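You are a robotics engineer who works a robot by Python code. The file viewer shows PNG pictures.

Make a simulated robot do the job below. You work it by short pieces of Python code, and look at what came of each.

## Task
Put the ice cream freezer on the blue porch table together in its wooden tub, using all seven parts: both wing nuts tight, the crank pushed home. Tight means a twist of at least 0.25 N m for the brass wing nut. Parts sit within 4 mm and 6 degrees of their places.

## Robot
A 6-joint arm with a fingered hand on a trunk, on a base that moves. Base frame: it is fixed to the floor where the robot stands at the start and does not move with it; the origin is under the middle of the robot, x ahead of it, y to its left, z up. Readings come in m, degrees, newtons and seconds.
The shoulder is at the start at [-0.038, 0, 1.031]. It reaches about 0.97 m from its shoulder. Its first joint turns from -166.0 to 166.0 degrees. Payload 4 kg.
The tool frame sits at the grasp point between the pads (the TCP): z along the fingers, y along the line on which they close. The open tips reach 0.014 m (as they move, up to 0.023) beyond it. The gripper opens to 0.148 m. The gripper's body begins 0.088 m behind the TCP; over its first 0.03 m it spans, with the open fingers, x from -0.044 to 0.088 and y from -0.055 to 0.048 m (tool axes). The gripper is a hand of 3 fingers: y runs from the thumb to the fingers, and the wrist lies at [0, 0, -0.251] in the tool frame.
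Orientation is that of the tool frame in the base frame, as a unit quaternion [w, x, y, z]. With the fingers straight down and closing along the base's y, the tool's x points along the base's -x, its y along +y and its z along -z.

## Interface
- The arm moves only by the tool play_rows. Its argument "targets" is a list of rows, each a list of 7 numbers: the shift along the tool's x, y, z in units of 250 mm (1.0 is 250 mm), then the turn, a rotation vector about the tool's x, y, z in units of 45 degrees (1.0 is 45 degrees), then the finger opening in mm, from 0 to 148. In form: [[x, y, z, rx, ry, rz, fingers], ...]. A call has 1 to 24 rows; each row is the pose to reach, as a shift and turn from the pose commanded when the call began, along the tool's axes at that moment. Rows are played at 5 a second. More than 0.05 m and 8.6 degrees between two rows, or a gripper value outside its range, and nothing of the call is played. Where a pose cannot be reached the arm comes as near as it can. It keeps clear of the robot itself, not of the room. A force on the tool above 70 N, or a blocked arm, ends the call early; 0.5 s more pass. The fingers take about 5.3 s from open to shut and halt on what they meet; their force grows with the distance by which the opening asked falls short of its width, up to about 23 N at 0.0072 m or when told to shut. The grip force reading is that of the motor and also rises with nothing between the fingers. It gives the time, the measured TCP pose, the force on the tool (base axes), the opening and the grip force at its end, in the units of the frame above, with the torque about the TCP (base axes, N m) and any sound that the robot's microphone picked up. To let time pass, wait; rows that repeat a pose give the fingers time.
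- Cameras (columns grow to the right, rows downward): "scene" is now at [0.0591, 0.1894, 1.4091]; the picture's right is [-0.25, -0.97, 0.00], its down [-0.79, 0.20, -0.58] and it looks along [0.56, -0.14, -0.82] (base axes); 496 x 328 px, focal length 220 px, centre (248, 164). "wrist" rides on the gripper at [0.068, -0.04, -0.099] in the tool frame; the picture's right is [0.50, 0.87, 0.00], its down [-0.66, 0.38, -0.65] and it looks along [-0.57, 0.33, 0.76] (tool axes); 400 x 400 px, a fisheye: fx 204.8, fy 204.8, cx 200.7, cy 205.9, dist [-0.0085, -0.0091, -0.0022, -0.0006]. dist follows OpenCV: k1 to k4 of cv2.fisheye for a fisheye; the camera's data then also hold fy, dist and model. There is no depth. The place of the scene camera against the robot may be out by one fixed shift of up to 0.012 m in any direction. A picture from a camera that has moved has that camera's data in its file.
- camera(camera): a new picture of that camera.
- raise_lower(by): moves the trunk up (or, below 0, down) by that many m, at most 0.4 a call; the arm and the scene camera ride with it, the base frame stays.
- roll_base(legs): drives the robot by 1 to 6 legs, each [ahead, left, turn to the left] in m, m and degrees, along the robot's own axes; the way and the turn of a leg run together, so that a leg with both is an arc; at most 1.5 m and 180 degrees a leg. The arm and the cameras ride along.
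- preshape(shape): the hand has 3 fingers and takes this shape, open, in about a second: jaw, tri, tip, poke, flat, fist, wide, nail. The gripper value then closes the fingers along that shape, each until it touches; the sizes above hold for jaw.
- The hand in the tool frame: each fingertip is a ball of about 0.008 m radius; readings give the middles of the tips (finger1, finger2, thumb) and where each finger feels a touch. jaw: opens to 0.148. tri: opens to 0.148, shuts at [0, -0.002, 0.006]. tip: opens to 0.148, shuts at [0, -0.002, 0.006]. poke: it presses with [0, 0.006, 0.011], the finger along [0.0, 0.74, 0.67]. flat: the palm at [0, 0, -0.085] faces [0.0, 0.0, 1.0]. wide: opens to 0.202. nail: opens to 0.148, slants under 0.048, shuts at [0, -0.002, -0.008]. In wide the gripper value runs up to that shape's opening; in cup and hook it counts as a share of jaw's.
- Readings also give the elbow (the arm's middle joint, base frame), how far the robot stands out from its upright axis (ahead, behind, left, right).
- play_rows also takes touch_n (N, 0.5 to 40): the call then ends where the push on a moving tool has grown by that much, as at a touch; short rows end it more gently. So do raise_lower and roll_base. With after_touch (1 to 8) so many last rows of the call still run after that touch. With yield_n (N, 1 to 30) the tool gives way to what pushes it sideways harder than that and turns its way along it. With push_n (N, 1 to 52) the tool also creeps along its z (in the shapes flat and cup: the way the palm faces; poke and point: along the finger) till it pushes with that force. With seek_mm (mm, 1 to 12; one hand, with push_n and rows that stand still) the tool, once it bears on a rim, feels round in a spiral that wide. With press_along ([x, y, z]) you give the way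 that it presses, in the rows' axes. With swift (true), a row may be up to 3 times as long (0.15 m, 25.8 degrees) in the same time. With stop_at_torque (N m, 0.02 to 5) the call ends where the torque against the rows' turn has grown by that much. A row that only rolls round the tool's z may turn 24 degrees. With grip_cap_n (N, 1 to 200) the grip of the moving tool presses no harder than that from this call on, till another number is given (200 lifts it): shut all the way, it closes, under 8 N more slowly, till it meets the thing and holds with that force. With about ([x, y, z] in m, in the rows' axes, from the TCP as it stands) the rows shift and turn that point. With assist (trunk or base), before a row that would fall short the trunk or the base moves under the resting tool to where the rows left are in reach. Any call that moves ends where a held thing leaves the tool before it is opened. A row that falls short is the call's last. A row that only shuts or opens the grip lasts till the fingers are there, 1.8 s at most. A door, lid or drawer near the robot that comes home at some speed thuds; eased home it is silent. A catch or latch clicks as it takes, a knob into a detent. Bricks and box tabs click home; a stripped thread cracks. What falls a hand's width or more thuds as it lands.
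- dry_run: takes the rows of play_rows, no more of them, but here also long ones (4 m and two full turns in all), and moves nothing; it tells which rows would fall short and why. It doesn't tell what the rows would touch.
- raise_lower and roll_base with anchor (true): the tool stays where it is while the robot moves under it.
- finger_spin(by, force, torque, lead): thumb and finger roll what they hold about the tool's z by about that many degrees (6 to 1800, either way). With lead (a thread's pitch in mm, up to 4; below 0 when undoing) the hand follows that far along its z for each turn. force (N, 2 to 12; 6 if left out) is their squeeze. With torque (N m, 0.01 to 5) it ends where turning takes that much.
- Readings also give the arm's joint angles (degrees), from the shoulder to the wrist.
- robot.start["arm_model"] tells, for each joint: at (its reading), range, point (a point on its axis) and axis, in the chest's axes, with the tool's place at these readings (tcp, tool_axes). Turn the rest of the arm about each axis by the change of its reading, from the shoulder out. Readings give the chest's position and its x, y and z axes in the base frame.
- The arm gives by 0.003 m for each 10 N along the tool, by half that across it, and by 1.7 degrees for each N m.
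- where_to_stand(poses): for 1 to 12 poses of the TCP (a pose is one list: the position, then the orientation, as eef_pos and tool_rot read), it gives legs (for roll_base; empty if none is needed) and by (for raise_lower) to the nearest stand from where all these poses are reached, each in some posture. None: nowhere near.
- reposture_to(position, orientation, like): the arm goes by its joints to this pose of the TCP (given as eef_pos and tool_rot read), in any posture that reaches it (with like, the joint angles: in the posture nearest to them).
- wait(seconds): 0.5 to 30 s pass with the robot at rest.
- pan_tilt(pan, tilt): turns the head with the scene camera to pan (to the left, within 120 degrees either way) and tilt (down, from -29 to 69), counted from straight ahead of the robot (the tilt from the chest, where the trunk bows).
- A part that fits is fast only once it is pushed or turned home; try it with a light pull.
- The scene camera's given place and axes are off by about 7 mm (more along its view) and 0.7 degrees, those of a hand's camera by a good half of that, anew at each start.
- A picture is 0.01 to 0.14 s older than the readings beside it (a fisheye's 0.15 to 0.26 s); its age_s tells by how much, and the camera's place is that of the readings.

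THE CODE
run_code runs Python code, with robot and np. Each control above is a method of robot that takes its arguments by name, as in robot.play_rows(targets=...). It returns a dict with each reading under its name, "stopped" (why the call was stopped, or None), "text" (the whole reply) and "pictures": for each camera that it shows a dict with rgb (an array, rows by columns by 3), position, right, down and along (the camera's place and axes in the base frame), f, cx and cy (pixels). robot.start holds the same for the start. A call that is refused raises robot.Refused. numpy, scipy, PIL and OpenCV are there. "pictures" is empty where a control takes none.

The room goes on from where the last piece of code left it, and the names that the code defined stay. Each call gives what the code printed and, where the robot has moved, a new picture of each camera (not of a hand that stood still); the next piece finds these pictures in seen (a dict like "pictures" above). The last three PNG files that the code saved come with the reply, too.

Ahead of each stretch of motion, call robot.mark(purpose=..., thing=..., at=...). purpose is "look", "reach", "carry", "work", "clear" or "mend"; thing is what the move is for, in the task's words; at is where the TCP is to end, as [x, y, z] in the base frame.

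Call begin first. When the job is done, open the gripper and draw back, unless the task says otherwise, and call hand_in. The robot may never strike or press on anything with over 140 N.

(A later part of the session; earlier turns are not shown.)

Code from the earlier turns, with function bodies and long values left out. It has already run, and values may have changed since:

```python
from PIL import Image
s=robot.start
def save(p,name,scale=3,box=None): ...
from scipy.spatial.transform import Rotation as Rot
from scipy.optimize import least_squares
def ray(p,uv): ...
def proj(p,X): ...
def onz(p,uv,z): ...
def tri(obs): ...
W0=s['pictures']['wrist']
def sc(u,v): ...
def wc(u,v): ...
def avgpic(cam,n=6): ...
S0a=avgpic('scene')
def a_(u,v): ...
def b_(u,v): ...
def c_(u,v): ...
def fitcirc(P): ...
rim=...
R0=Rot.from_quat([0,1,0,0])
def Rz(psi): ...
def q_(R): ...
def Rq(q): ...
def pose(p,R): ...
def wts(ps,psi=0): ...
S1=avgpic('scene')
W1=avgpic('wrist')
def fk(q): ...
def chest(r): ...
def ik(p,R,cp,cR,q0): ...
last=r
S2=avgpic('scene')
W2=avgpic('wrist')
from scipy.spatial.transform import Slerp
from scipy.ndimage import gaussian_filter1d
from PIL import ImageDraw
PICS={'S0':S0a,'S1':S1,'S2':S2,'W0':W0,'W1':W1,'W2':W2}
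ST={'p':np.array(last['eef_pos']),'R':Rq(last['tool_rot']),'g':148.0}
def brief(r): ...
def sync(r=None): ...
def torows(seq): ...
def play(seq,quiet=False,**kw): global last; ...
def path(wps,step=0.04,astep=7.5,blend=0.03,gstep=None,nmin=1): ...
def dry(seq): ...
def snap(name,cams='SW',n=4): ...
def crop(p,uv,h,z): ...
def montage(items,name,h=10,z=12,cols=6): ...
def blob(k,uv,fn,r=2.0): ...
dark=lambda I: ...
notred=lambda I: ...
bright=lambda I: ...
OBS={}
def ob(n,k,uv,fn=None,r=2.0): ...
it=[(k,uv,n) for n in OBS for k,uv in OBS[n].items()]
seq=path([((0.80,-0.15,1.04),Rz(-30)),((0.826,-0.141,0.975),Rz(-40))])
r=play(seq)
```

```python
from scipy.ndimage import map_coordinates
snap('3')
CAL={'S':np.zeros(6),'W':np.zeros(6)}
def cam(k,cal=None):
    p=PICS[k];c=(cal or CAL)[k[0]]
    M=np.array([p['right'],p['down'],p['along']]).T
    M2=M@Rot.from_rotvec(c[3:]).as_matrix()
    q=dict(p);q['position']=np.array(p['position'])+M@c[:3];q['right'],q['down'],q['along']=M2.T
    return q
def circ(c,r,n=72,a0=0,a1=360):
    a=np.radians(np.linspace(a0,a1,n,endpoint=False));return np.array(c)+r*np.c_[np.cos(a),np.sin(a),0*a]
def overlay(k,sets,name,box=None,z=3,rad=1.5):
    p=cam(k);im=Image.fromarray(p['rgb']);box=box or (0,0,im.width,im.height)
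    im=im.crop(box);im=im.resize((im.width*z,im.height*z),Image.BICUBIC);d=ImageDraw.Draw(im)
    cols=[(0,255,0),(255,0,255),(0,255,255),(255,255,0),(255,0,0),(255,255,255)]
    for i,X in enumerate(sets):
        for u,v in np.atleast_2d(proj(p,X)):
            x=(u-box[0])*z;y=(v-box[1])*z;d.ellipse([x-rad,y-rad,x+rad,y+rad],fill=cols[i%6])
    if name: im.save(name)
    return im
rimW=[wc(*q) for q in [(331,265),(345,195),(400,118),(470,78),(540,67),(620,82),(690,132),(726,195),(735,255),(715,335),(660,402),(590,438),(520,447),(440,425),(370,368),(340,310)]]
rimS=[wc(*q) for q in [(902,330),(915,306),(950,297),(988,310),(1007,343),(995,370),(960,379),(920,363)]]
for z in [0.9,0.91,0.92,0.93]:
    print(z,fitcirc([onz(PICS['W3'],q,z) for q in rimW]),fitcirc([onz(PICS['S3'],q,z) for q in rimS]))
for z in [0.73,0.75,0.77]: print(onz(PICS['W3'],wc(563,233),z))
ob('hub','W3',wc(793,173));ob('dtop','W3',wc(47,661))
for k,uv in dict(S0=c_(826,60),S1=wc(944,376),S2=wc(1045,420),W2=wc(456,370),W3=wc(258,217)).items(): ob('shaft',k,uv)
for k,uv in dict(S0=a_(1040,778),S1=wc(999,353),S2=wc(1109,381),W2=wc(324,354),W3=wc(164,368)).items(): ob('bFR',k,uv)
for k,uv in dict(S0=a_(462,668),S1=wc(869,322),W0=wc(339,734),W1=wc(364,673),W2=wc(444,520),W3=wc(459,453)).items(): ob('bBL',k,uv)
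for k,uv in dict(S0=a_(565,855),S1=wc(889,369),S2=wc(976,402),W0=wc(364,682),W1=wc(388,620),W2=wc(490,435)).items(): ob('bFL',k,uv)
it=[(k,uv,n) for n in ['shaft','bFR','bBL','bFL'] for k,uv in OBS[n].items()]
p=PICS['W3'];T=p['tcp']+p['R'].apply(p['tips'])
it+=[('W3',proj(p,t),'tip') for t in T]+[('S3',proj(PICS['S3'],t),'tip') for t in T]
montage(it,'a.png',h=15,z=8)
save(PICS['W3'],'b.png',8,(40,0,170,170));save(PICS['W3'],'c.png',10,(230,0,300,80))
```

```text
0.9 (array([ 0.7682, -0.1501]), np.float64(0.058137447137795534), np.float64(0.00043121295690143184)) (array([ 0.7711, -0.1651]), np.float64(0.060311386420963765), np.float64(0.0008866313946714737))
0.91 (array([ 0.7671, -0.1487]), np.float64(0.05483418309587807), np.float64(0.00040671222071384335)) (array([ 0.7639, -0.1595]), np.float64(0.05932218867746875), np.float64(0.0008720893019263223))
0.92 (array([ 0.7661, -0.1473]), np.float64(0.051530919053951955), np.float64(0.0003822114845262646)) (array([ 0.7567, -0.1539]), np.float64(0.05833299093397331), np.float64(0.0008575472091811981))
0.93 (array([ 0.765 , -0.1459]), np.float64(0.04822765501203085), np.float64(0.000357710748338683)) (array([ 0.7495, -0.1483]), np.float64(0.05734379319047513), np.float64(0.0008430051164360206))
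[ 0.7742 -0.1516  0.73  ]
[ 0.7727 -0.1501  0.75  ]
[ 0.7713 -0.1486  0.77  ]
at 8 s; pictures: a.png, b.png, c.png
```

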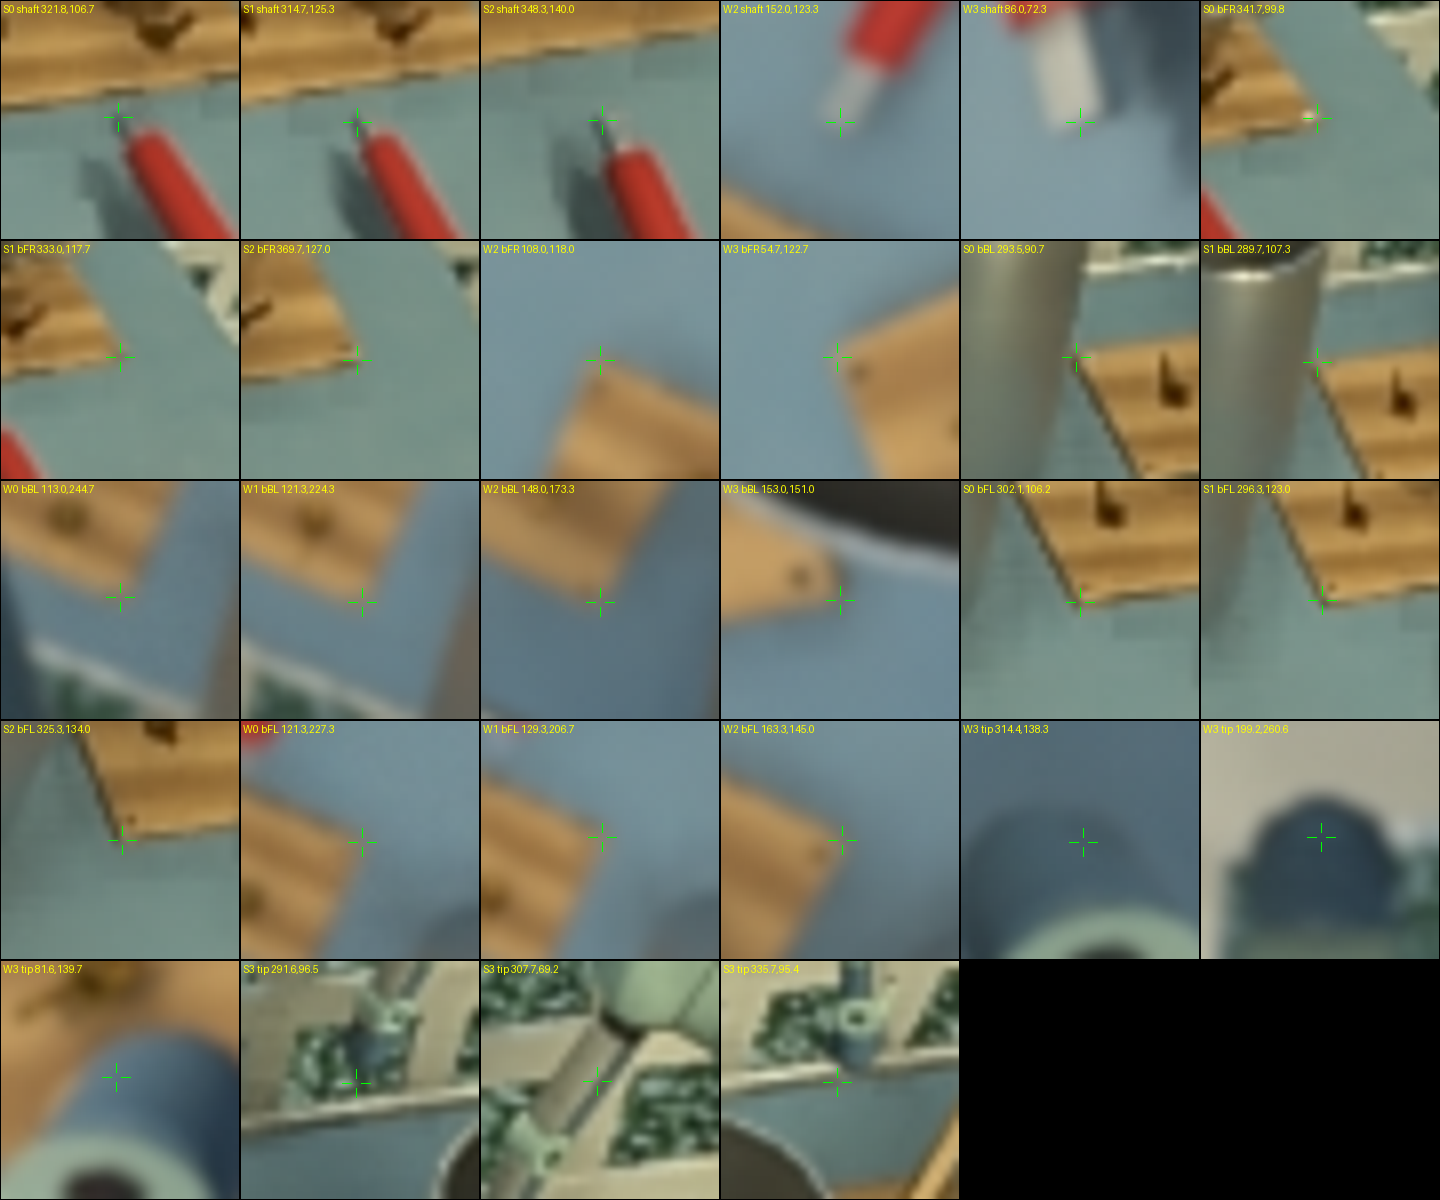

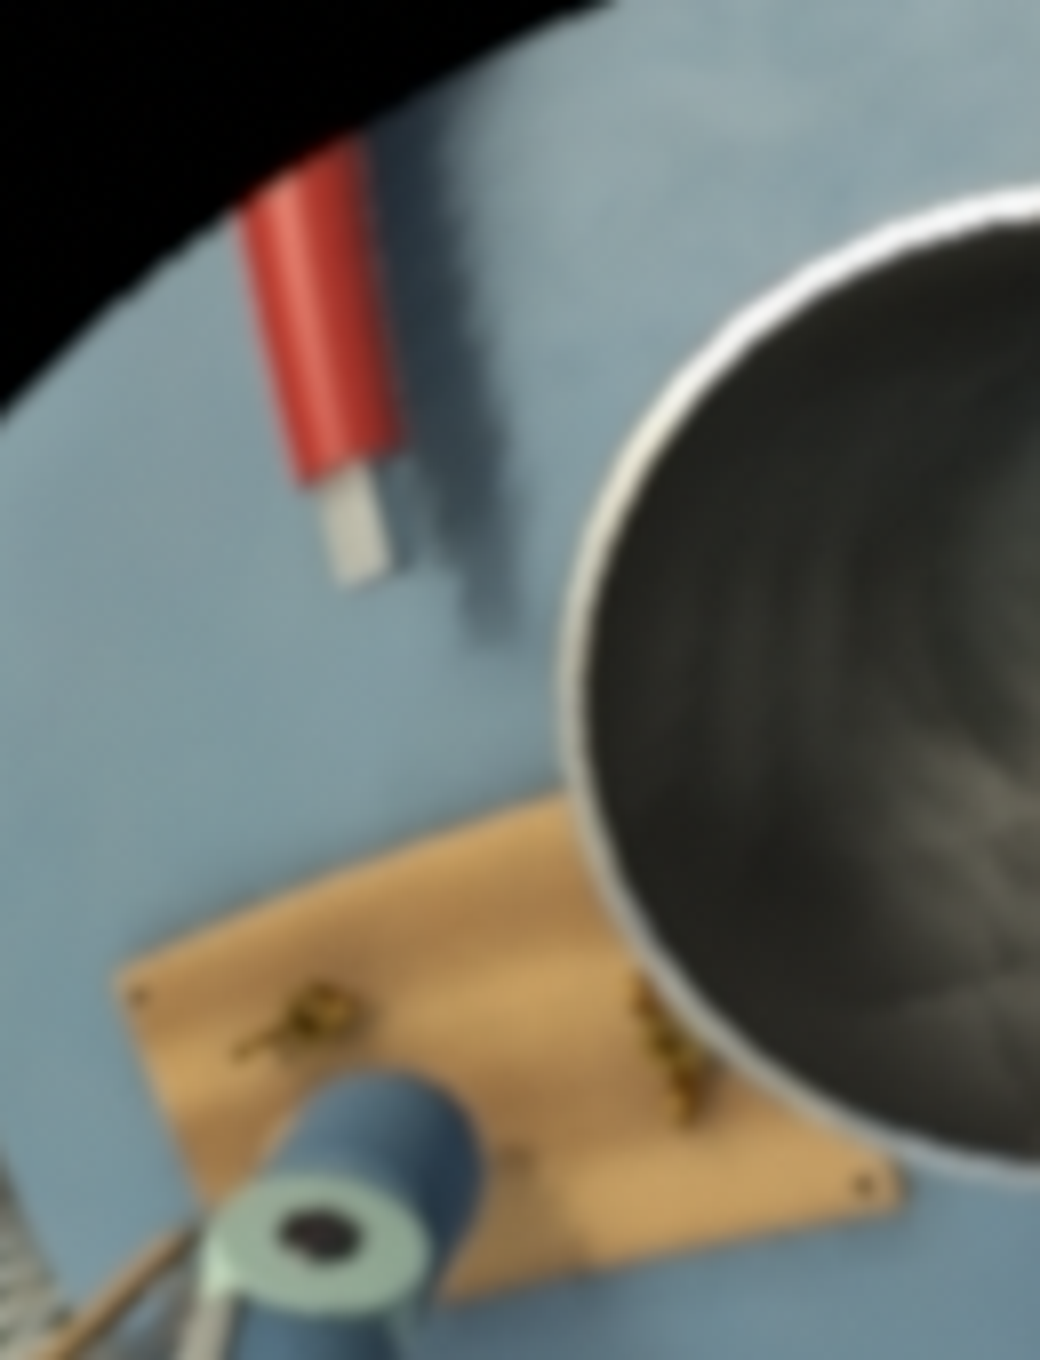

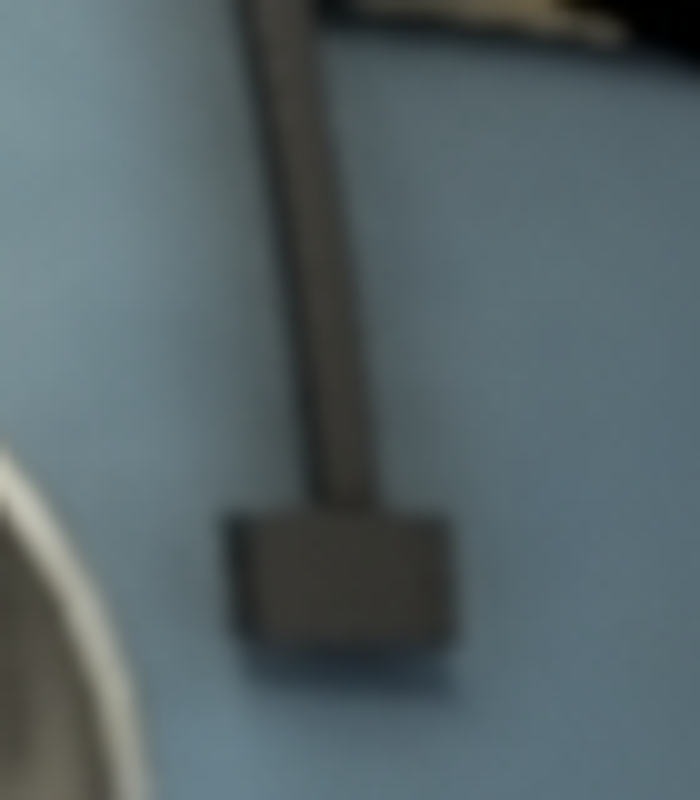

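```python
CIRC={'can':{'W3':rimW,'S3':rimS}}
LM={};CM={'can':np.array([0.767,-0.15,0.91,0.057])}
KNOWN=[]  # (pic, X, uv, sigma)
SIG={}
def ba(verbose=True):
    names=[n for n in OBS if len(OBS[n])>1];cn=list(CIRC)
    for n in names:
        if n not in LM: LM[n]=tri([(cam(k),uv) for k,uv in OBS[n].items()])[0]
    x0=np.r_[CAL['S'],CAL['W'],np.concatenate([LM[n] for n in names]),np.concatenate([CM[n] for n in cn])]
    def f(x,lab=None):
        cal={'S':x[:6],'W':x[6:12]};C={k:cam(k,cal) for k in PICS}
        res=[x[:3]/0.008,x[3:6]/np.radians(0.6),x[6:9]/0.004,x[9:12]/np.radians(0.4)]
        for i,n in enumerate(names):
            X=x[12+3*i:15+3*i]
            for k,uv in OBS[n].items():
                e=proj(C[k],X)-np.array(uv);res.append(e/SIG.get(n,0.5))
                if lab is not None: lab.setdefault(n,[]).append(f'{k}({e[0]:.1f},{e[1]:.1f})')
        o=12+3*len(names)
        for i,n in enumerate(cn):
            c=x[o+4*i:o+4*i+4]
            for k,pts in CIRC[n].items():
                sc_=C[k]['f']/np.linalg.norm(c[:3]-C[k]['position'])
                e=np.array([(np.linalg.norm(onz(C[k],q,c[2])[:2]-c[:2])-c[3])*sc_ for q in pts]);res.append(e/0.5*min(1,np.sqrt(6/len(pts))))
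                if lab is not None: lab.setdefault(n,[]).append(f'{k}(m{e.mean():.1f},s{e.std():.1f})')
        for k,X,uv,sg in KNOWN:
            e=proj(C[k],X)-np.array(uv);res.append(e/sg)
            if lab is not None: lab.setdefault('known',[]).append(f'{k}({e[0]:.1f},{e[1]:.1f})')
        return np.concatenate(res)
    o=least_squares(f,x0,loss='soft_l1',f_scale=2,x_scale=0.01);x=o.x
    sd=np.sqrt(np.diag(np.linalg.inv(o.jac.T@o.jac)))
    CAL['S']=x[:6];CAL['W']=x[6:12];lab={};f(x,lab)
    for c,j in [('S',0),('W',6)]: print(c,(x[j:j+3]*1000).round(1),np.degrees(x[j+3:j+6]).round(2),'sd',(sd[j:j+3]*1000).round(1),np.degrees(sd[j+3:j+6]).round(2))
    for i,n in enumerate(names):
        LM[n]=x[12+3*i:15+3*i];print(n,LM[n],(sd[12+3*i:15+3*i]*1000).round(1),' '.join(lab[n]) if verbose else '')
    j=12+3*len(names)
    for i,n in enumerate(cn):
        CM[n]=x[j+4*i:j+4*i+4];print(n,CM[n],(sd[j+4*i:j+4*i+4]*1000).round(1),' '.join(lab[n]))
    print(lab.get('known'))
SIG.update(hub=0.9,shaft=0.8,dtop=0.7,bFR=0.7,bBL=0.7,bFL=0.7)
ba()
print([proj(cam('W3'),t) for t in T],[proj(cam('S3'),t) for t in T])
T0=np.array(s['eef_pos'])+R0.apply(np.array(s['fingertips']));T2=np.array([0.5717,-0.2227,1.1906])+Rq([0.001,-0.002,1,0]).apply(np.array(s['fingertips']))
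it=[('W3',proj(cam('W3'),t),'tip') for t in T]+[('S3',proj(cam('S3'),t),'tip') for t in T]+[('S0',proj(cam('S0'),t),'tip') for t in T0]+[('S2',proj(cam('S2'),t),'tip') for t in T2]
montage(it,'a.png',h=15,z=12,cols=3)
```

```text
S [-1.8  1.  12.1] [-0.28  0.08 -0.06] sd [4.1 4.1 5.2] [0.25 0.23 0.21]
W [ -3.1  -1.2 -11.1] [-0.02 -0.15 -0.16] sd [2.5 3.2 4.3] [0.22 0.21 0.18]
holeL [ 0.5492 -0.1761  0.7276] [2.5 2.5 4.7] S0(0.2,0.2) S1(-0.1,-0.1) S2(-0.1,-0.2) W0(0.0,-0.3) W1(-0.1,0.5) W2(0.1,-0.1)
holeR [ 0.5404 -0.4195  0.7299] [2.5 3.1 5. ] S0(-0.4,0.4) S1(-0.0,0.2) S2(0.0,0.1) W1(-0.3,0.8) W2(-0.2,-0.6)
lid [ 0.5087 -0.0032  0.7727] [2.7 2.6 4.7] S0(0.1,0.2) S1(-0.1,0.2) S2(0.2,-0.0) W0(0.0,-0.2) W1(-0.1,0.6) W2(-0.0,0.1)
studN [0.4978 0.3539 0.9638] [3.5 3.4 5.1] S0(-0.0,0.1) S1(-0.2,-0.1) S2(0.2,0.0)
studF [0.7362 0.3441 0.968 ] [4.9 3.5 6.2] S0(0.0,0.1) S1(0.0,-0.2) S2(-0.0,0.0)
hub [ 0.7447 -0.0251  0.7331] [2.9 2.7 5.5] S0(-0.0,-0.1) S1(-0.2,-0.2) S2(0.3,-0.3) W0(-0.1,-0.7) W1(-0.0,-0.2) W2(0.1,0.4) W3(0.1,-0.1)
dtop [ 0.8267 -0.3745  0.9658] [3.  4.2 4.8] S0(-0.1,0.4) S1(-0.2,0.5) S2(0.1,0.6) W3(-0.2,0.5)
shaft [ 0.7044 -0.3024  0.7716] [2.5 2.6 5.4] S0(0.9,-0.2) S1(0.6,-0.8) S2(1.0,-0.7) W2(0.3,-0.6) W3(1.5,0.0)
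bFR [ 0.7644 -0.4382  0.7327] [2.5 3.1 5.6] S0(-0.0,0.1) S1(0.1,-0.4) S2(0.3,-0.1) W2(-0.4,0.2) W3(0.4,-0.4)
bBL [ 0.8886 -0.2484  0.731 ] [2.8 2.5 5.8] S0(0.1,-0.4) S1(-0.2,0.4) W0(0.4,-0.2) W1(-0.1,0.1) W2(-0.1,-0.0) W3(-0.1,0.0)
bFL [ 0.7717 -0.2439  0.7292] [3.5 2.7 5.7] S0(-0.2,0.0) S1(0.4,0.3) S2(0.1,-0.3) W0(-0.3,-0.1) W1(0.2,-0.0) W2(0.2,0.3)
can [ 0.7596 -0.1527  0.9062  0.0586] [2.5 2.3 5.2 0.8] W3(m0.0,s0.5) S3(m-0.1,s0.4)
None
[array([310.933 , 145.5723]), array([202.758 , 258.7634]), array([ 94.2747, 145.2268])] [array([292.7092,  93.8804]), array([309.1063,  66.1641]), array([337.5671,  92.8087])]
at 8 s; pictures: a.png
```

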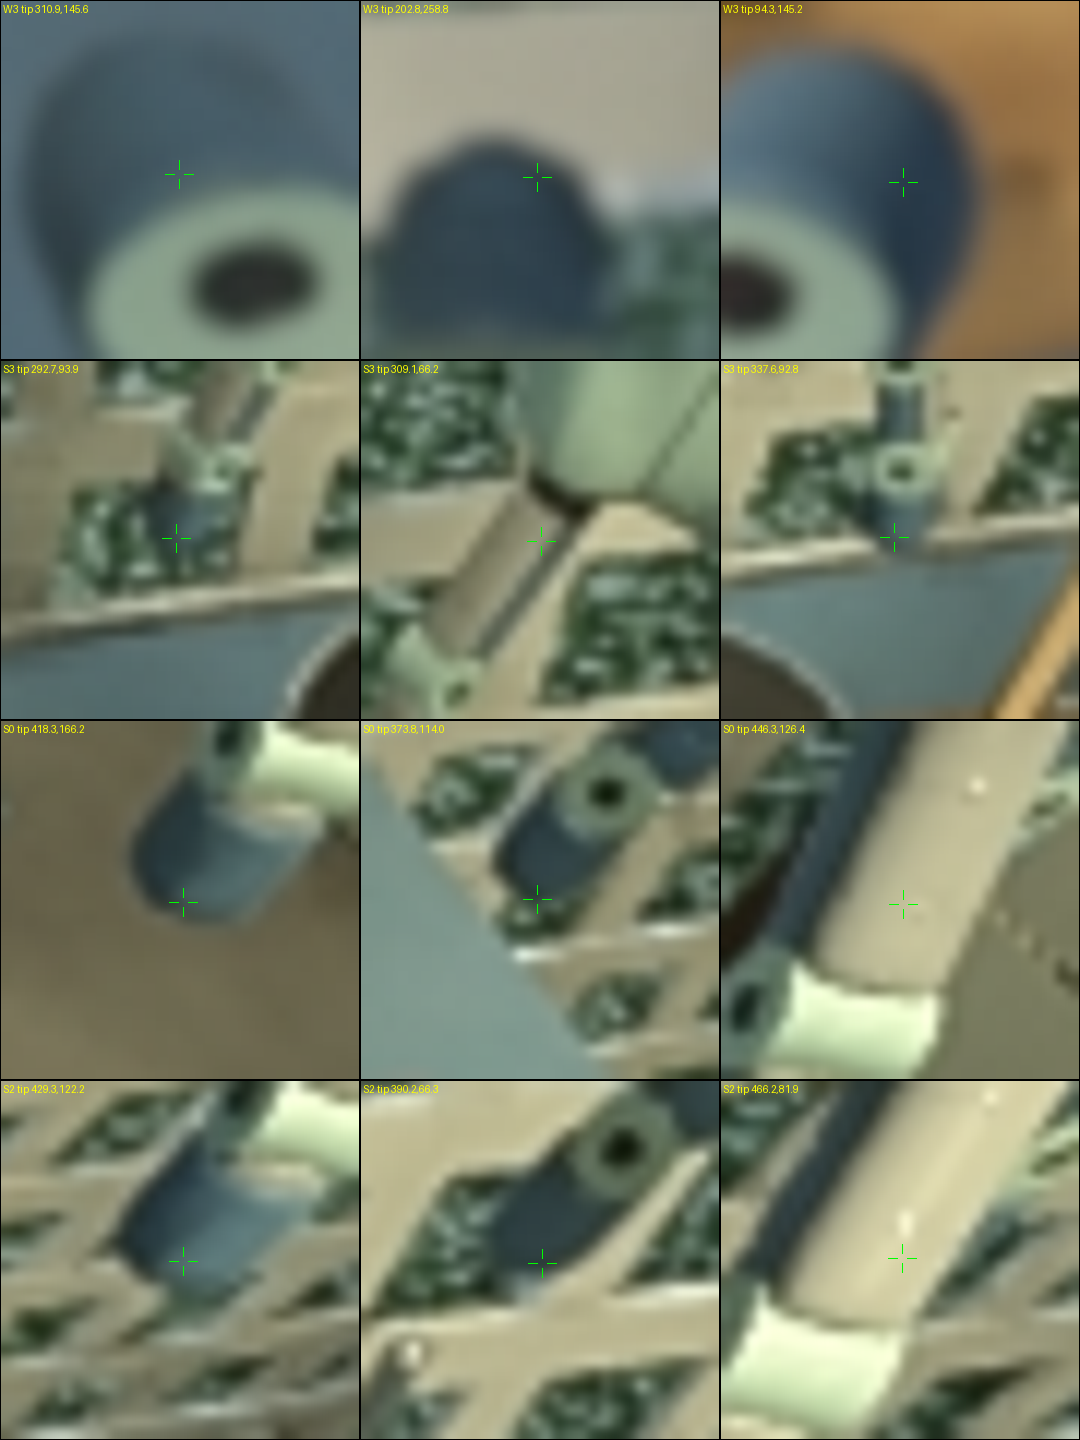

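```python
KNOWN+=[('W3',T[0],(309.4,145.3),0.8),('W3',T[1],(199.3,263.6),0.8),('W3',T[2],(88.7,145.3),0.8),('S0',T0[0],(418.8,163.0),0.7),('S0',T0[1],(374.2,111.0),0.7),('S2',T2[0],(429.3,119.7),0.7),('S2',T2[1],(389.8,64.8),0.9),('S3',T[0],(293.3,92.3),0.8),('S3',T[2],(338.2,92.2),0.7)]
ba()
rim2=[wc(*q) for q in [(360,545),(368,505),(395,462),(435,428),(550,408),(585,428),(612,462),(624,505),(614,550),(588,590),(550,620),(435,637),(400,621),(372,587)]]
rim1=[wc(*q) for q in [(377,428),(390,395),(420,368),(450,351),(535,342),(570,357),(590,390),(585,430),(560,463),(530,484),(440,493),(405,482),(384,458)]]
CIRC['tub']={'S0':rim,'S1':rim1,'S2':rim2};CM['tub']=np.array([0.617,0.35,0.96,0.117])
ba(False)
for z in [0.73,0.74,0.75,0.76]: print(onz(cam('S2'),wc(553,584),z))
save(S2,'a.png',10,(110,115,225,235))
```

```text
S [-2.7  7.5 10.2] [-0.1  -0.03 -0.15] sd [2.5 1.9 1.9] [0.15 0.17 0.19]
W [-0.  -2.  -8.1] [ 0.15 -0.23 -0.3 ] sd [0.6 0.6 0.7] [0.16 0.14 0.15]
holeL [ 0.548  -0.1744  0.7239] [1.6 1.4 2.3] S0(0.3,0.2) S1(0.0,-0.0) S2(-0.2,-0.5) W0(-0.0,-0.4) W1(-0.0,0.4) W2(0.2,-0.1)
holeR [ 0.5394 -0.4182  0.7269] [1.7 2.1 3.1] S0(-0.3,0.4) S1(0.1,0.2) S2(-0.1,-0.2) W1(-0.3,0.7) W2(-0.1,-0.6)
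lid [ 0.5074 -0.0011  0.7682] [1.4 1.4 2.2] S0(0.2,0.3) S1(0.1,0.2) S2(0.1,-0.4) W0(0.1,-0.4) W1(0.0,0.5) W2(0.1,0.1)
studN [0.4929 0.3573 0.9628] [2.5 2.1 3.4] S0(0.1,0.0) S1(-0.2,-0.1) S2(0.1,0.0)
studF [0.7316 0.3481 0.9676] [4.4 2.3 4.4] S0(0.1,0.1) S1(0.1,-0.2) S2(-0.2,0.0)
hub [ 0.7451 -0.0225  0.7277] [1.7 1.6 3.1] S0(0.0,0.2) S1(-0.1,-0.0) S2(0.2,-0.5) W0(-0.1,-0.7) W1(0.0,-0.1) W2(0.1,0.7) W3(0.0,-0.2)
dtop [ 0.8295 -0.3753  0.9616] [2.  3.5 2.3] S0(-0.1,0.7) S1(0.0,0.6) S2(-0.2,0.1) W3(-0.3,0.5)
shaft [ 0.7049 -0.3013  0.7673] [1.5 1.9 3.3] S0(1.0,-0.0) S1(0.7,-0.7) S2(0.8,-0.9) W2(0.0,-0.4) W3(1.5,-0.2)
bFR [ 0.765  -0.4374  0.7289] [1.9 2.8 3.6] S0(0.0,0.3) S1(0.2,-0.3) S2(0.2,-0.3) W2(-0.5,0.4) W3(0.4,-0.6)
bBL [ 0.8898 -0.2466  0.7264] [2.1 1.6 3.6] S0(0.2,-0.1) S1(-0.1,0.6) W0(0.2,-0.1) W1(-0.2,0.3) W2(-0.2,0.3) W3(-0.1,-0.1)
bFL [ 0.7711 -0.242   0.7258] [3.  1.8 3.6] S0(-0.1,0.3) S1(0.6,0.5) S2(0.1,-0.3) W0(-0.4,-0.1) W1(0.2,0.1) W2(0.3,0.4)
can [ 0.7611 -0.1508  0.9006  0.0595] [0.6 0.6 2.  0.7] W3(m0.0,s0.5) S3(m-0.2,s0.7)
['W3(0.4,0.5)', 'W3(0.5,-2.7)', 'W3(-0.1,0.6)', 'S0(-0.1,0.5)', 'S0(0.1,1.0)', 'S2(0.3,-0.2)', 'S2(0.9,-0.4)', 'S3(0.1,0.5)', 'S3(-0.0,-0.4)']
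S [-2.6  6.7  9.7] [-0.17 -0.06 -0.09] sd [2.3 1.8 1.9] [0.14 0.16 0.17]
W [-0.1 -2.  -8.1] [ 0.16 -0.19 -0.26] sd [0.6 0.6 0.7] [0.15 0.14 0.15]
holeL [ 0.5478 -0.1741  0.7236] [1.5 1.4 2.3] 
holeR [ 0.5391 -0.418   0.7263] [1.7 2.1 3. ] 
lid [ 0.5072 -0.0008  0.7681] [1.4 1.4 2.2] 
studN [0.4932 0.3576 0.9634] [2.4 2.  3.4] 
studF [0.732  0.3483 0.9679] [4.4 2.2 4.4] 
hub [ 0.7451 -0.0222  0.7273] [1.7 1.5 3. ] 
dtop [ 0.8295 -0.3753  0.9612] [2.  3.5 2.3] 
shaft [ 0.7048 -0.3012  0.7667] [1.5 1.9 3.3] 
bFR [ 0.7649 -0.4374  0.7281] [1.9 2.8 3.6] 
bBL [ 0.8899 -0.2464  0.7257] [2.2 1.6 3.5] 
bFL [ 0.7709 -0.2418  0.7253] [2.9 1.8 3.6] 
can [ 0.7611 -0.1508  0.9003  0.0596] [0.6 0.6 2.  0.7] W3(m0.0,s0.5) S3(m-0.2,s0.7)
tub [0.6162 0.353  0.949  0.1176] [2.4 1.8 2.7 0.6] S0(m-0.3,s0.4) S1(m0.5,s0.5) S2(m-0.1,s0.3)
['W3(0.4,0.5)', 'W3(0.5,-2.6)', 'W3(-0.1,0.7)', 'S0(-0.2,0.6)', 'S0(0.1,1.1)', 'S2(0.2,-0.1)', 'S2(0.8,-0.4)', 'S3(0.1,0.5)', 'S3(-0.0,-0.5)']
[0.6209 0.3561 0.73  ]
[0.6171 0.3538 0.74  ]
[0.6133 0.3515 0.75  ]
[0.6096 0.3492 0.76  ]
at 8 s; pictures: a.png
```

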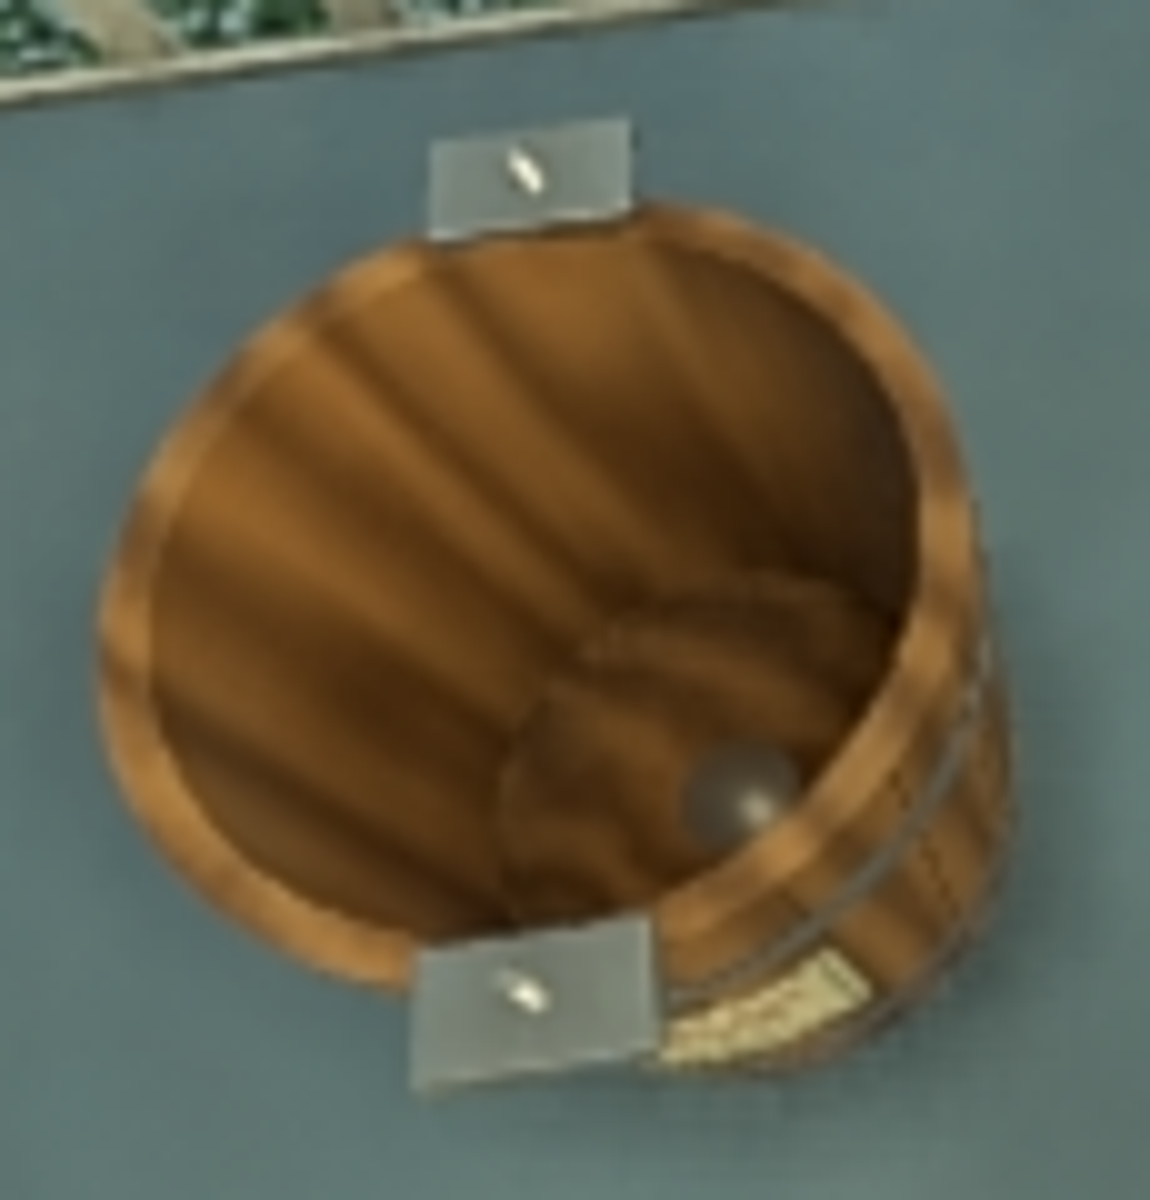

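```python
def toolray(k,uv):
    p=cam(k);return p['R'].inv().apply(p['position']-p['tcp']),p['R'].inv().apply(ray(p,uv))
for uv in [wc(240,463),wc(215,597)]:
    o,d=toolray('W3',uv);print(o+d*(0.011-o[0])/d[0])
robot.mark(purpose='reach',thing='can',at=[0.761,-0.151,0.882])
seq=path([((0.7612,-0.1507,0.935),),((0.7612,-0.1507,0.882),)],step=0.02,blend=0.008)
r=play(seq);snap('4')
overlay('W4',[circ(CM['can'][:3],CM['can'][3])],'a.png')
```

```text
[ 0.011  -0.0758 -0.021 ]
[ 0.011  -0.0643 -0.0504]
t 10.6 pos [0.7629, -0.1508, 0.8822] rv [-40.    0.   -0.1] F [0.3, -0.2, -0.1] T [-0.02, 0.02, -0.04] w 0.1479 gf 0.1 stopped None
   tips [[0.0709, 0.0415, 0.0062], [-0.0706, 0.0415, 0.0068], [-0.0007, -0.082, 0.0063]] q [15.5, 35.9, 0.0, 103.8, 2.9, 34.2, -67.6]
   >> joints allow a turn about the tool's z of: [240.0, -100.0]
at 11 s; pictures: scene, wrist, a.png
```

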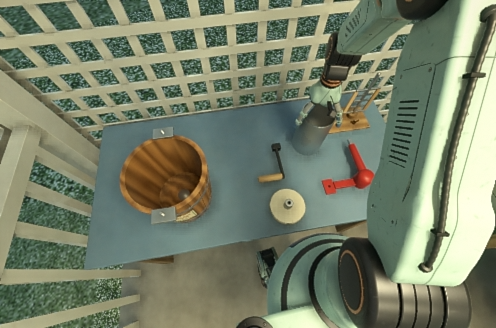

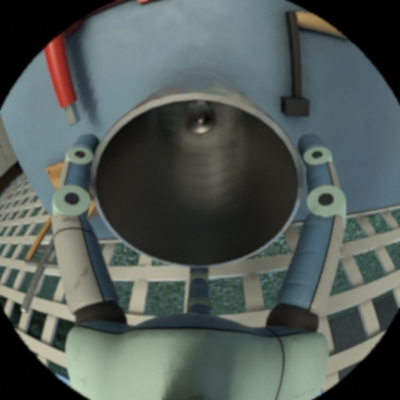

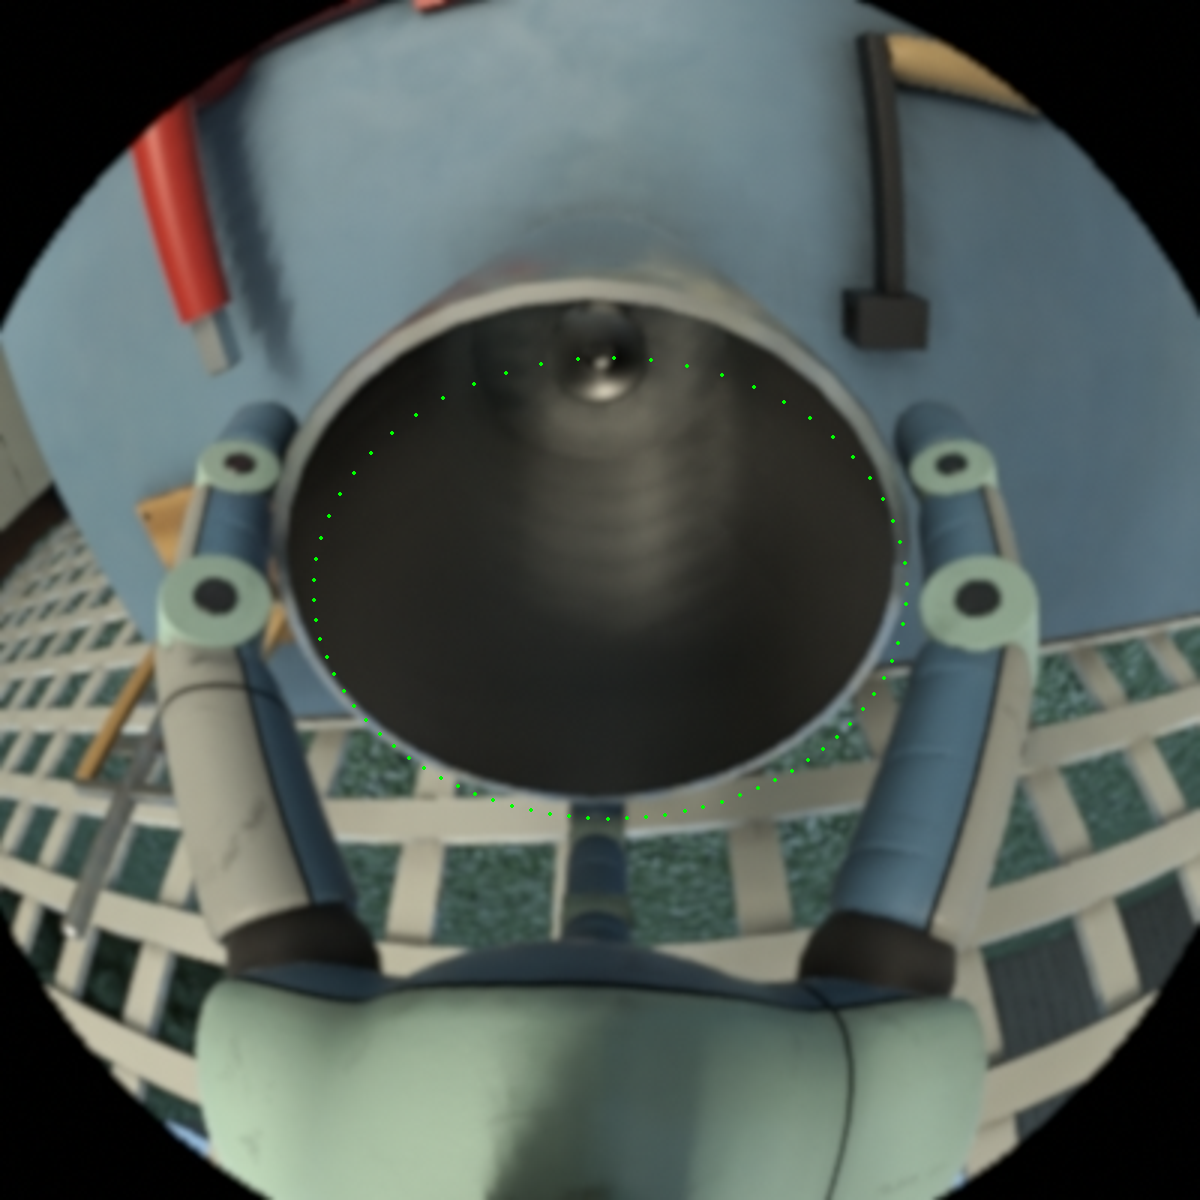

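```python
for k in ['W3','W4']:
    p=PICS[k];Ri=p['R'].inv();print(k,Ri.apply(p['position']-p['tcp']),Ri.apply(p['right']),Ri.apply(p['along']))
rimW4=[wc(*q) for q in [(274,540),(300,430),(360,357),(450,305),(600,279),(740,308),(840,375),(895,460),(912,560),(880,670),(790,755),(690,793),(590,801),(470,785),(370,730),(300,650)]]
for z in [0.89,0.9,0.91]:
    print(z,fitcirc([onz(cam('W4'),q,z) for q in rimW4]),fitcirc([onz(cam('W3'),q,z) for q in rimW]))
print(tri([(cam('W3'),wc(563,233)),(cam('W4'),wc(601,362))]))
a=overlay('W4',[np.array([LM[n] for n in ['hub','shaft','bFR','dtop']])],'a.png')
a=overlay('S3',[circ(CM['can'][:3],CM['can'][3])],None,(280,80,350,165),8);b=overlay('S4',[circ(CM['can'][:3],CM['can'][3])],None,(280,80,350,165),8)
Image.fromarray(np.hstack([a,b])).save('b.png')
```

```text
W3 [ 0.0696 -0.0376 -0.1009] [0.4991 0.8666 0.0001] [-0.5673  0.3266  0.756 ]
W4 [ 0.0683 -0.0411 -0.0984] [0.5008 0.8656 0.0009] [-0.5671  0.3273  0.7558]
0.89 (array([ 0.76  , -0.1548]), np.float64(0.06937587366503865), np.float64(0.0006665525879597375)) (array([ 0.7623, -0.1521]), np.float64(0.06305534125105484), np.float64(0.000450656382221538))
0.9 (array([ 0.7513, -0.1529]), np.float64(0.06210327457975746), np.float64(0.0005966785887522918)) (array([ 0.7613, -0.1507]), np.float64(0.0597504712604781), np.float64(0.00042703648382569093))
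0.91 (array([ 0.7427, -0.1511]), np.float64(0.05483067549447781), np.float64(0.0005268045895448719)) (array([ 0.7603, -0.1492]), np.float64(0.0564456012698975), np.float64(0.0004034165854298565))
(array([ 0.7705, -0.1569,  0.6719]), [array([ 0.2, -0.1]), array([-0.2,  0.1])])
at 11 s; pictures: a.png, b.png
```

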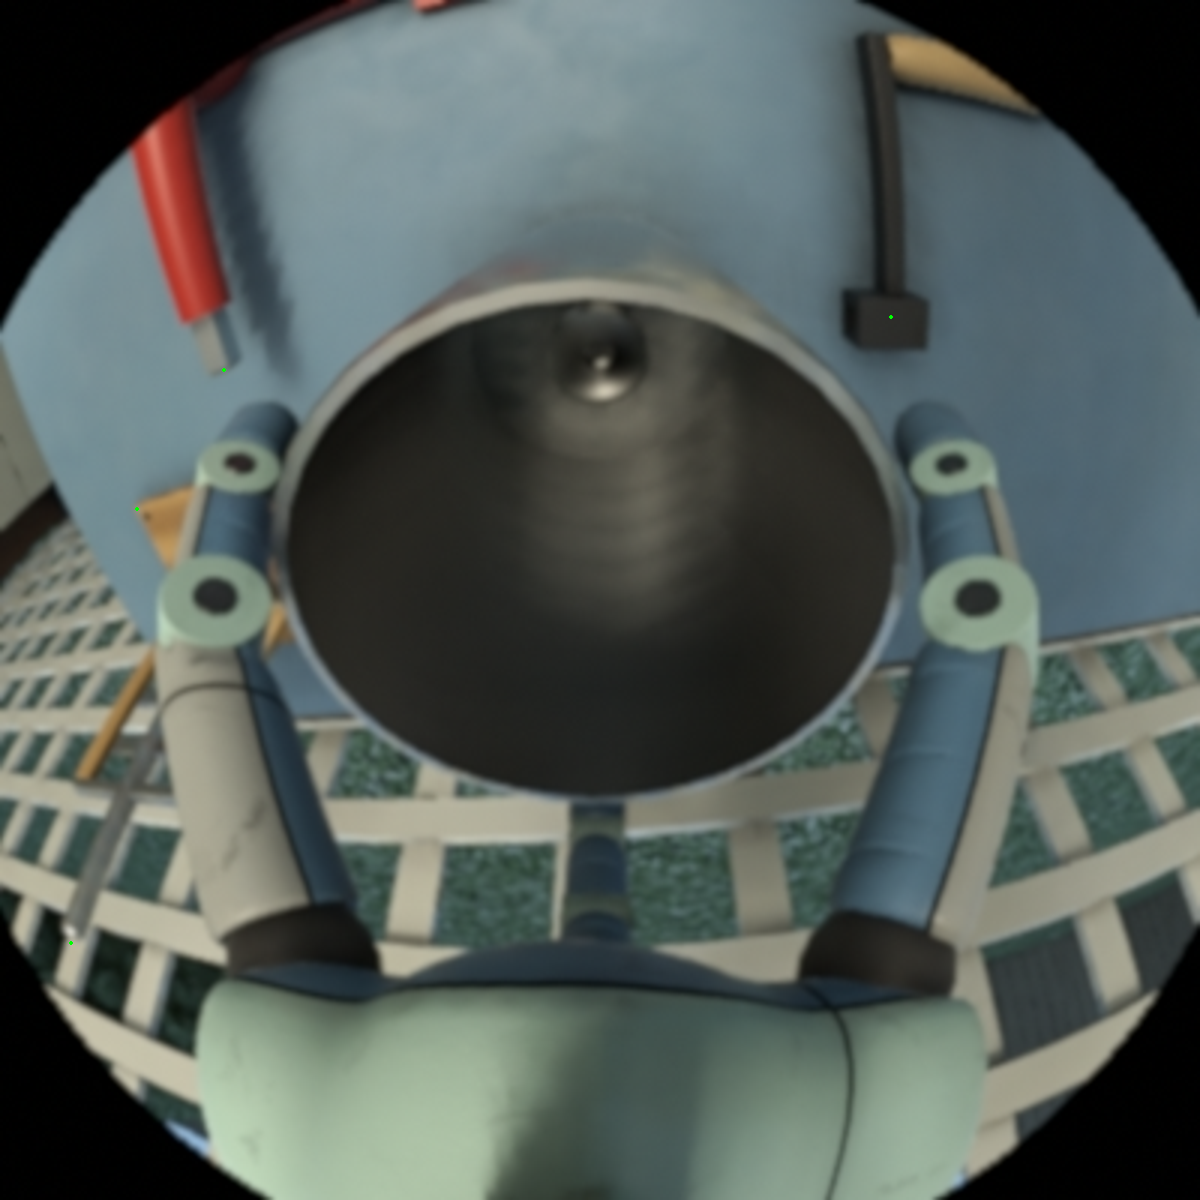

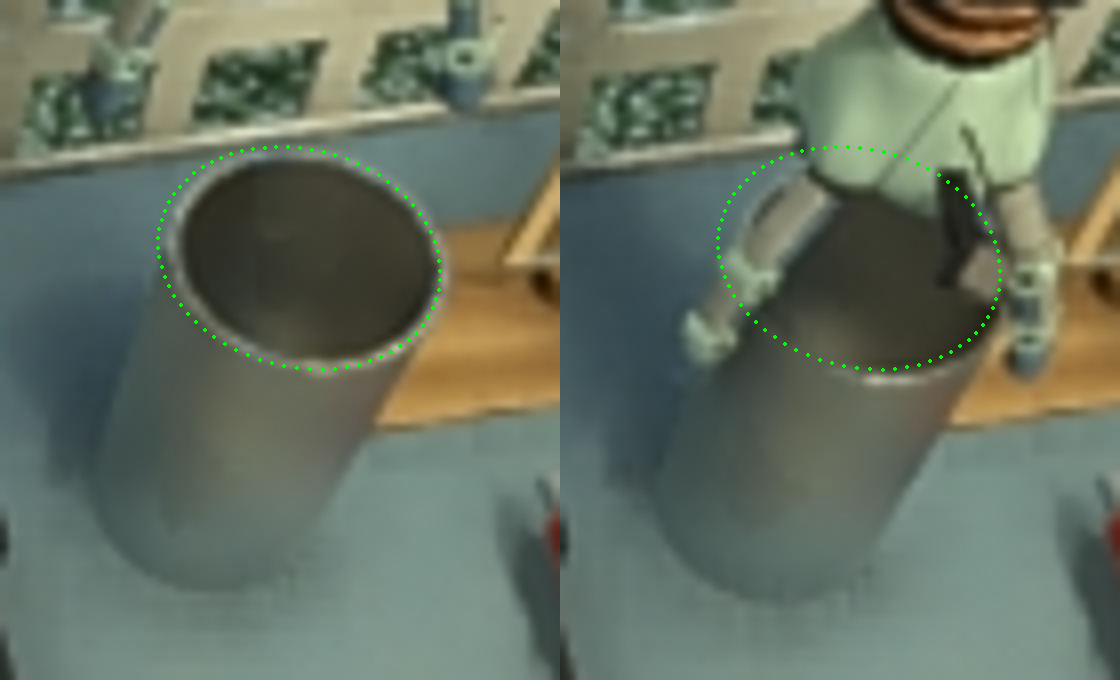

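```python
PICS['W0']=dict(W0)
for k,p_,q in [('W0',s['eef_pos'],s['tool_rot']),('W1',[0.2768,-0.2053,1.1896],[0.001,0,1,0]),('W2',[0.5719,-0.2227,1.1906],[0.001,-0.002,1,0])]:
    PICS[k]['tcp']=np.array(p_);PICS[k]['R']=Rq(q)
for k,p in PICS.items():
    if k[0]=='W':
        Ri=p['R'].inv();print(k,Ri.apply(p['position']-p['tcp']),Ri.apply(p['right']),Ri.apply(p['along']))
    else: print(k,p['position'],p['along'])
WR=np.array([0.5,0.86603,0]);WA=np.array([-0.5669,0.3273,0.7560]);WA/=np.linalg.norm(WA);WD=np.cross(WA,WR);WM=np.array([WR,WD,WA]).T;WP=np.array([0.0685,-0.0396,-0.0994])
def cam(k,cal=None):
    p=PICS[k];c=(cal or CAL)[k[0]]
    M=np.array([p['right'],p['down'],p['along']]).T;pos=np.array(p['position'])
    if k[0]=='W':
        pos=p['tcp']+M@WM.T@WP
    M2=M@Rot.from_rotvec(c[3:]).as_matrix()
    q=dict(p);q['position']=pos+M@c[:3];q['right'],q['down'],q['along']=M2.T
    return q
ob('hub','W4',wc(886,319));ob('dtop','W4',wc(70,932));ob('bFR','W4',wc(137,506));ob('shaft','W4',wc(223,370))
ba()
for z in [0.895,0.9,0.905]:
    print(z,fitcirc([onz(cam('W4'),q,z) for q in rimW4]),fitcirc([onz(cam('W3'),q,z) for q in rimW]))
```

```text
S0 [0.0591 0.1894 1.4091] [ 0.5604 -0.1418 -0.816 ]
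S1 [0.0508 0.1894 1.5223] [ 0.5613 -0.1418 -0.8154]
S2 [0.3322 0.1761 1.5097] [ 0.4296 -0.0891 -0.8986]
W0 [ 0.0686 -0.0402 -0.1004] [0.5011 0.8654 0.0004] [-0.5659  0.3273  0.7566]
W1 [ 0.0686 -0.0399 -0.1   ] [0.4997 0.8662 0.0013] [-0.5661  0.3255  0.7574]
W2 [ 0.0688 -0.0407 -0.1001] [ 0.5     0.866  -0.0001] [-0.5655  0.3266  0.7574]
S3 [0.3323 0.1761 1.5097] [ 0.4295 -0.0891 -0.8987]
W3 [ 0.0696 -0.0376 -0.1009] [0.4991 0.8666 0.0001] [-0.5673  0.3266  0.756 ]
S4 [0.3323 0.1761 1.5097] [ 0.4294 -0.0891 -0.8987]
W4 [ 0.0683 -0.0411 -0.0984] [0.5008 0.8656 0.0009] [-0.5671  0.3273  0.7558]
S [-2.7  6.8  9.2] [-0.12 -0.1  -0.02] sd [2.2 1.7 1.8] [0.13 0.15 0.17]
W [ 2.6 -1.1 -9.2] [ 0.15 -0.39 -0.31] sd [0.6 0.5 0.7] [0.14 0.13 0.15]
holeL [ 0.5476 -0.1728  0.725 ] [1.5 1.3 2.2] S0(0.3,0.2) S1(0.0,-0.0) S2(-0.2,-0.4) W0(-0.0,-0.3) W1(0.1,0.5) W2(0.1,-0.2)
holeR [ 0.5388 -0.4166  0.7276] [1.7 2.  3. ] S0(-0.4,0.4) S1(0.1,0.2) S2(-0.1,-0.2) W1(-0.0,0.6) W2(-0.2,-0.7)
lid [0.5072 0.0003 0.7693] [1.4 1.3 2.1] S0(0.1,0.3) S1(0.1,0.3) S2(0.1,-0.4) W0(0.0,-0.2) W1(0.1,0.6) W2(-0.0,-0.1)
studN [0.4936 0.358  0.9643] [2.4 2.  3.3] S0(0.0,0.0) S1(-0.2,-0.1) S2(0.1,0.0)
studF [0.7322 0.3485 0.9692] [4.4 2.2 4.3] S0(0.1,0.1) S1(0.1,-0.2) S2(-0.1,0.0)
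hub [ 0.7461 -0.0218  0.7287] [1.4 1.4 2.8] S0(0.0,0.1) S1(-0.1,-0.2) S2(0.2,-0.7) W0(-0.4,-0.5) W1(-0.1,0.1) W2(-0.4,0.8) W3(0.9,0.3) W4(-0.4,-1.0)
dtop [ 0.8303 -0.3764  0.9606] [1.5 2.2 1.4] S0(-0.0,0.8) S1(0.1,0.7) S2(-0.2,0.1) W3(0.5,0.4) W4(-0.8,0.2)
shaft [ 0.7053 -0.3001  0.7679] [1.  1.8 2.6] S0(0.8,-0.2) S1(0.6,-0.9) S2(0.6,-1.1) W2(-0.3,-0.3) W3(2.2,-0.0) W4(-0.2,-0.3)
bFR [ 0.7646 -0.4364  0.7292] [1.5 2.7 3. ] S0(0.0,0.2) S1(0.3,-0.4) S2(0.2,-0.4) W2(-0.7,0.2) W3(0.9,-0.8) W4(-0.3,0.1)
bBL [ 0.8885 -0.2459  0.7286] [2.2 1.5 3.4] S0(0.3,-0.3) S1(0.0,0.5) W0(0.2,-0.0) W1(-0.1,0.2) W2(-0.5,0.1) W3(0.2,-0.2)
bFL [ 0.7706 -0.2408  0.7269] [2.9 1.7 3.5] S0(-0.1,0.2) S1(0.5,0.5) S2(0.1,-0.4) W0(-0.3,-0.0) W1(0.3,0.1) W2(0.1,0.3)
can [ 0.7609 -0.1508  0.9008  0.0595] [0.6 0.6 1.9 0.6] W3(m0.0,s0.5) S3(m-0.1,s0.6)
tub [0.6166 0.3533 0.9501 0.1176] [2.3 1.7 2.7 0.6] S0(m-0.3,s0.4) S1(m0.5,s0.5) S2(m-0.1,s0.3)
['W3(0.3,0.7)', 'W3(0.6,-2.6)', 'W3(-0.1,0.9)', 'S0(-0.1,0.5)', 'S0(0.1,1.1)', 'S2(0.2,-0.1)', 'S2(0.7,-0.3)', 'S3(0.2,0.7)', 'S3(-0.0,-0.4)']
0.895 (array([ 0.759 , -0.1508]), np.float64(0.06756398120686621), np.float64(0.0006478745828093896)) (array([ 0.7617, -0.1515]), np.float64(0.06144384534461329), np.float64(0.0004348582948923442))
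0.9 (array([ 0.7546, -0.1499]), np.float64(0.06392639621220167), np.float64(0.0006129935882504976)) (array([ 0.7611, -0.1508]), np.float64(0.05979033477318528), np.float64(0.0004231558569403807))
0.905 (array([ 0.7503, -0.1489]), np.float64(0.060288811217534724), np.float64(0.0005781125936916139)) (array([ 0.7606, -0.15  ]), np.float64(0.05813682420176126), np.float64(0.0004114534189884336))
at 11 s; pictures: none, as the robot has not moved
```

```python
r=robot.camera(camera='wrist');print(r['text']);print({k:v for k,v in r['pictures']['wrist'].items() if k!='rgb'})
print(last['text']);print({c:{k:v for k,v in p.items() if k!='rgb'} for c,p in last['pictures'].items()})
print(PICS['W4']['position'],seen['wrist']['position'])
```

```text
taken
{'position': array([ 0.6842, -0.1382,  0.9806]), 'right': array([ 0.1725,  0.985 , -0.0029]), 'down': array([ 0.745 , -0.1286,  0.6545]), 'along': array([ 0.6443, -0.1151, -0.756 ]), 'f': 204.8, 'cx': 200.7, 'cy': 205.9, 'fy': 204.8, 'dist': array([-0.0085, -0.0091, -0.0022, -0.0006]), 'model': 'fisheye', 'age_s': 0.215}
t: 10.6
eef_pos: [0.7629, -0.1508, 0.8822]
tool_rot: [0.0, 0.342, 0.94, -0.001]
wrist_force: [0.3, -0.2, -0.1]
ft_torque: [-0.02, 0.02, -0.04]
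grip_width: 0.1479
grip_force: 0.1
shape: jaw
fingertips: [[0.0709, 0.0415, 0.0062], [-0.0706, 0.0415, 0.0068], [-0.0007, -0.082, 0.0063]]
joint angles: [15.5, 35.9, 0.0, 103.8, 2.9, 34.2, -67.6]
elbow: [0.5448, -0.0844, 1.396]
joints allow a turn about the tool's z of: [240.0, -100.0]
trunk travel left (down, up): [-0.292, 0.025]
robot x, y, heading: [0.2956, -0.021, 0.2]
stands out: [0.559, 0.263, 0.345, 0.26]
chest position: [0.2464, -0.0189, 1.1479]
chest axes: [[0.9938, 0.0049, -0.1109], [-0.0049, 1.0, 0.0], [0.1109, 0.0005, 0.9938]]
head pan, tilt: [-12.0, 64.0]
{}
[ 0.6842 -0.1382  0.9806] [ 0.6842 -0.1382  0.9806]
at 11 s; pictures: none, as the robot has not moved
```

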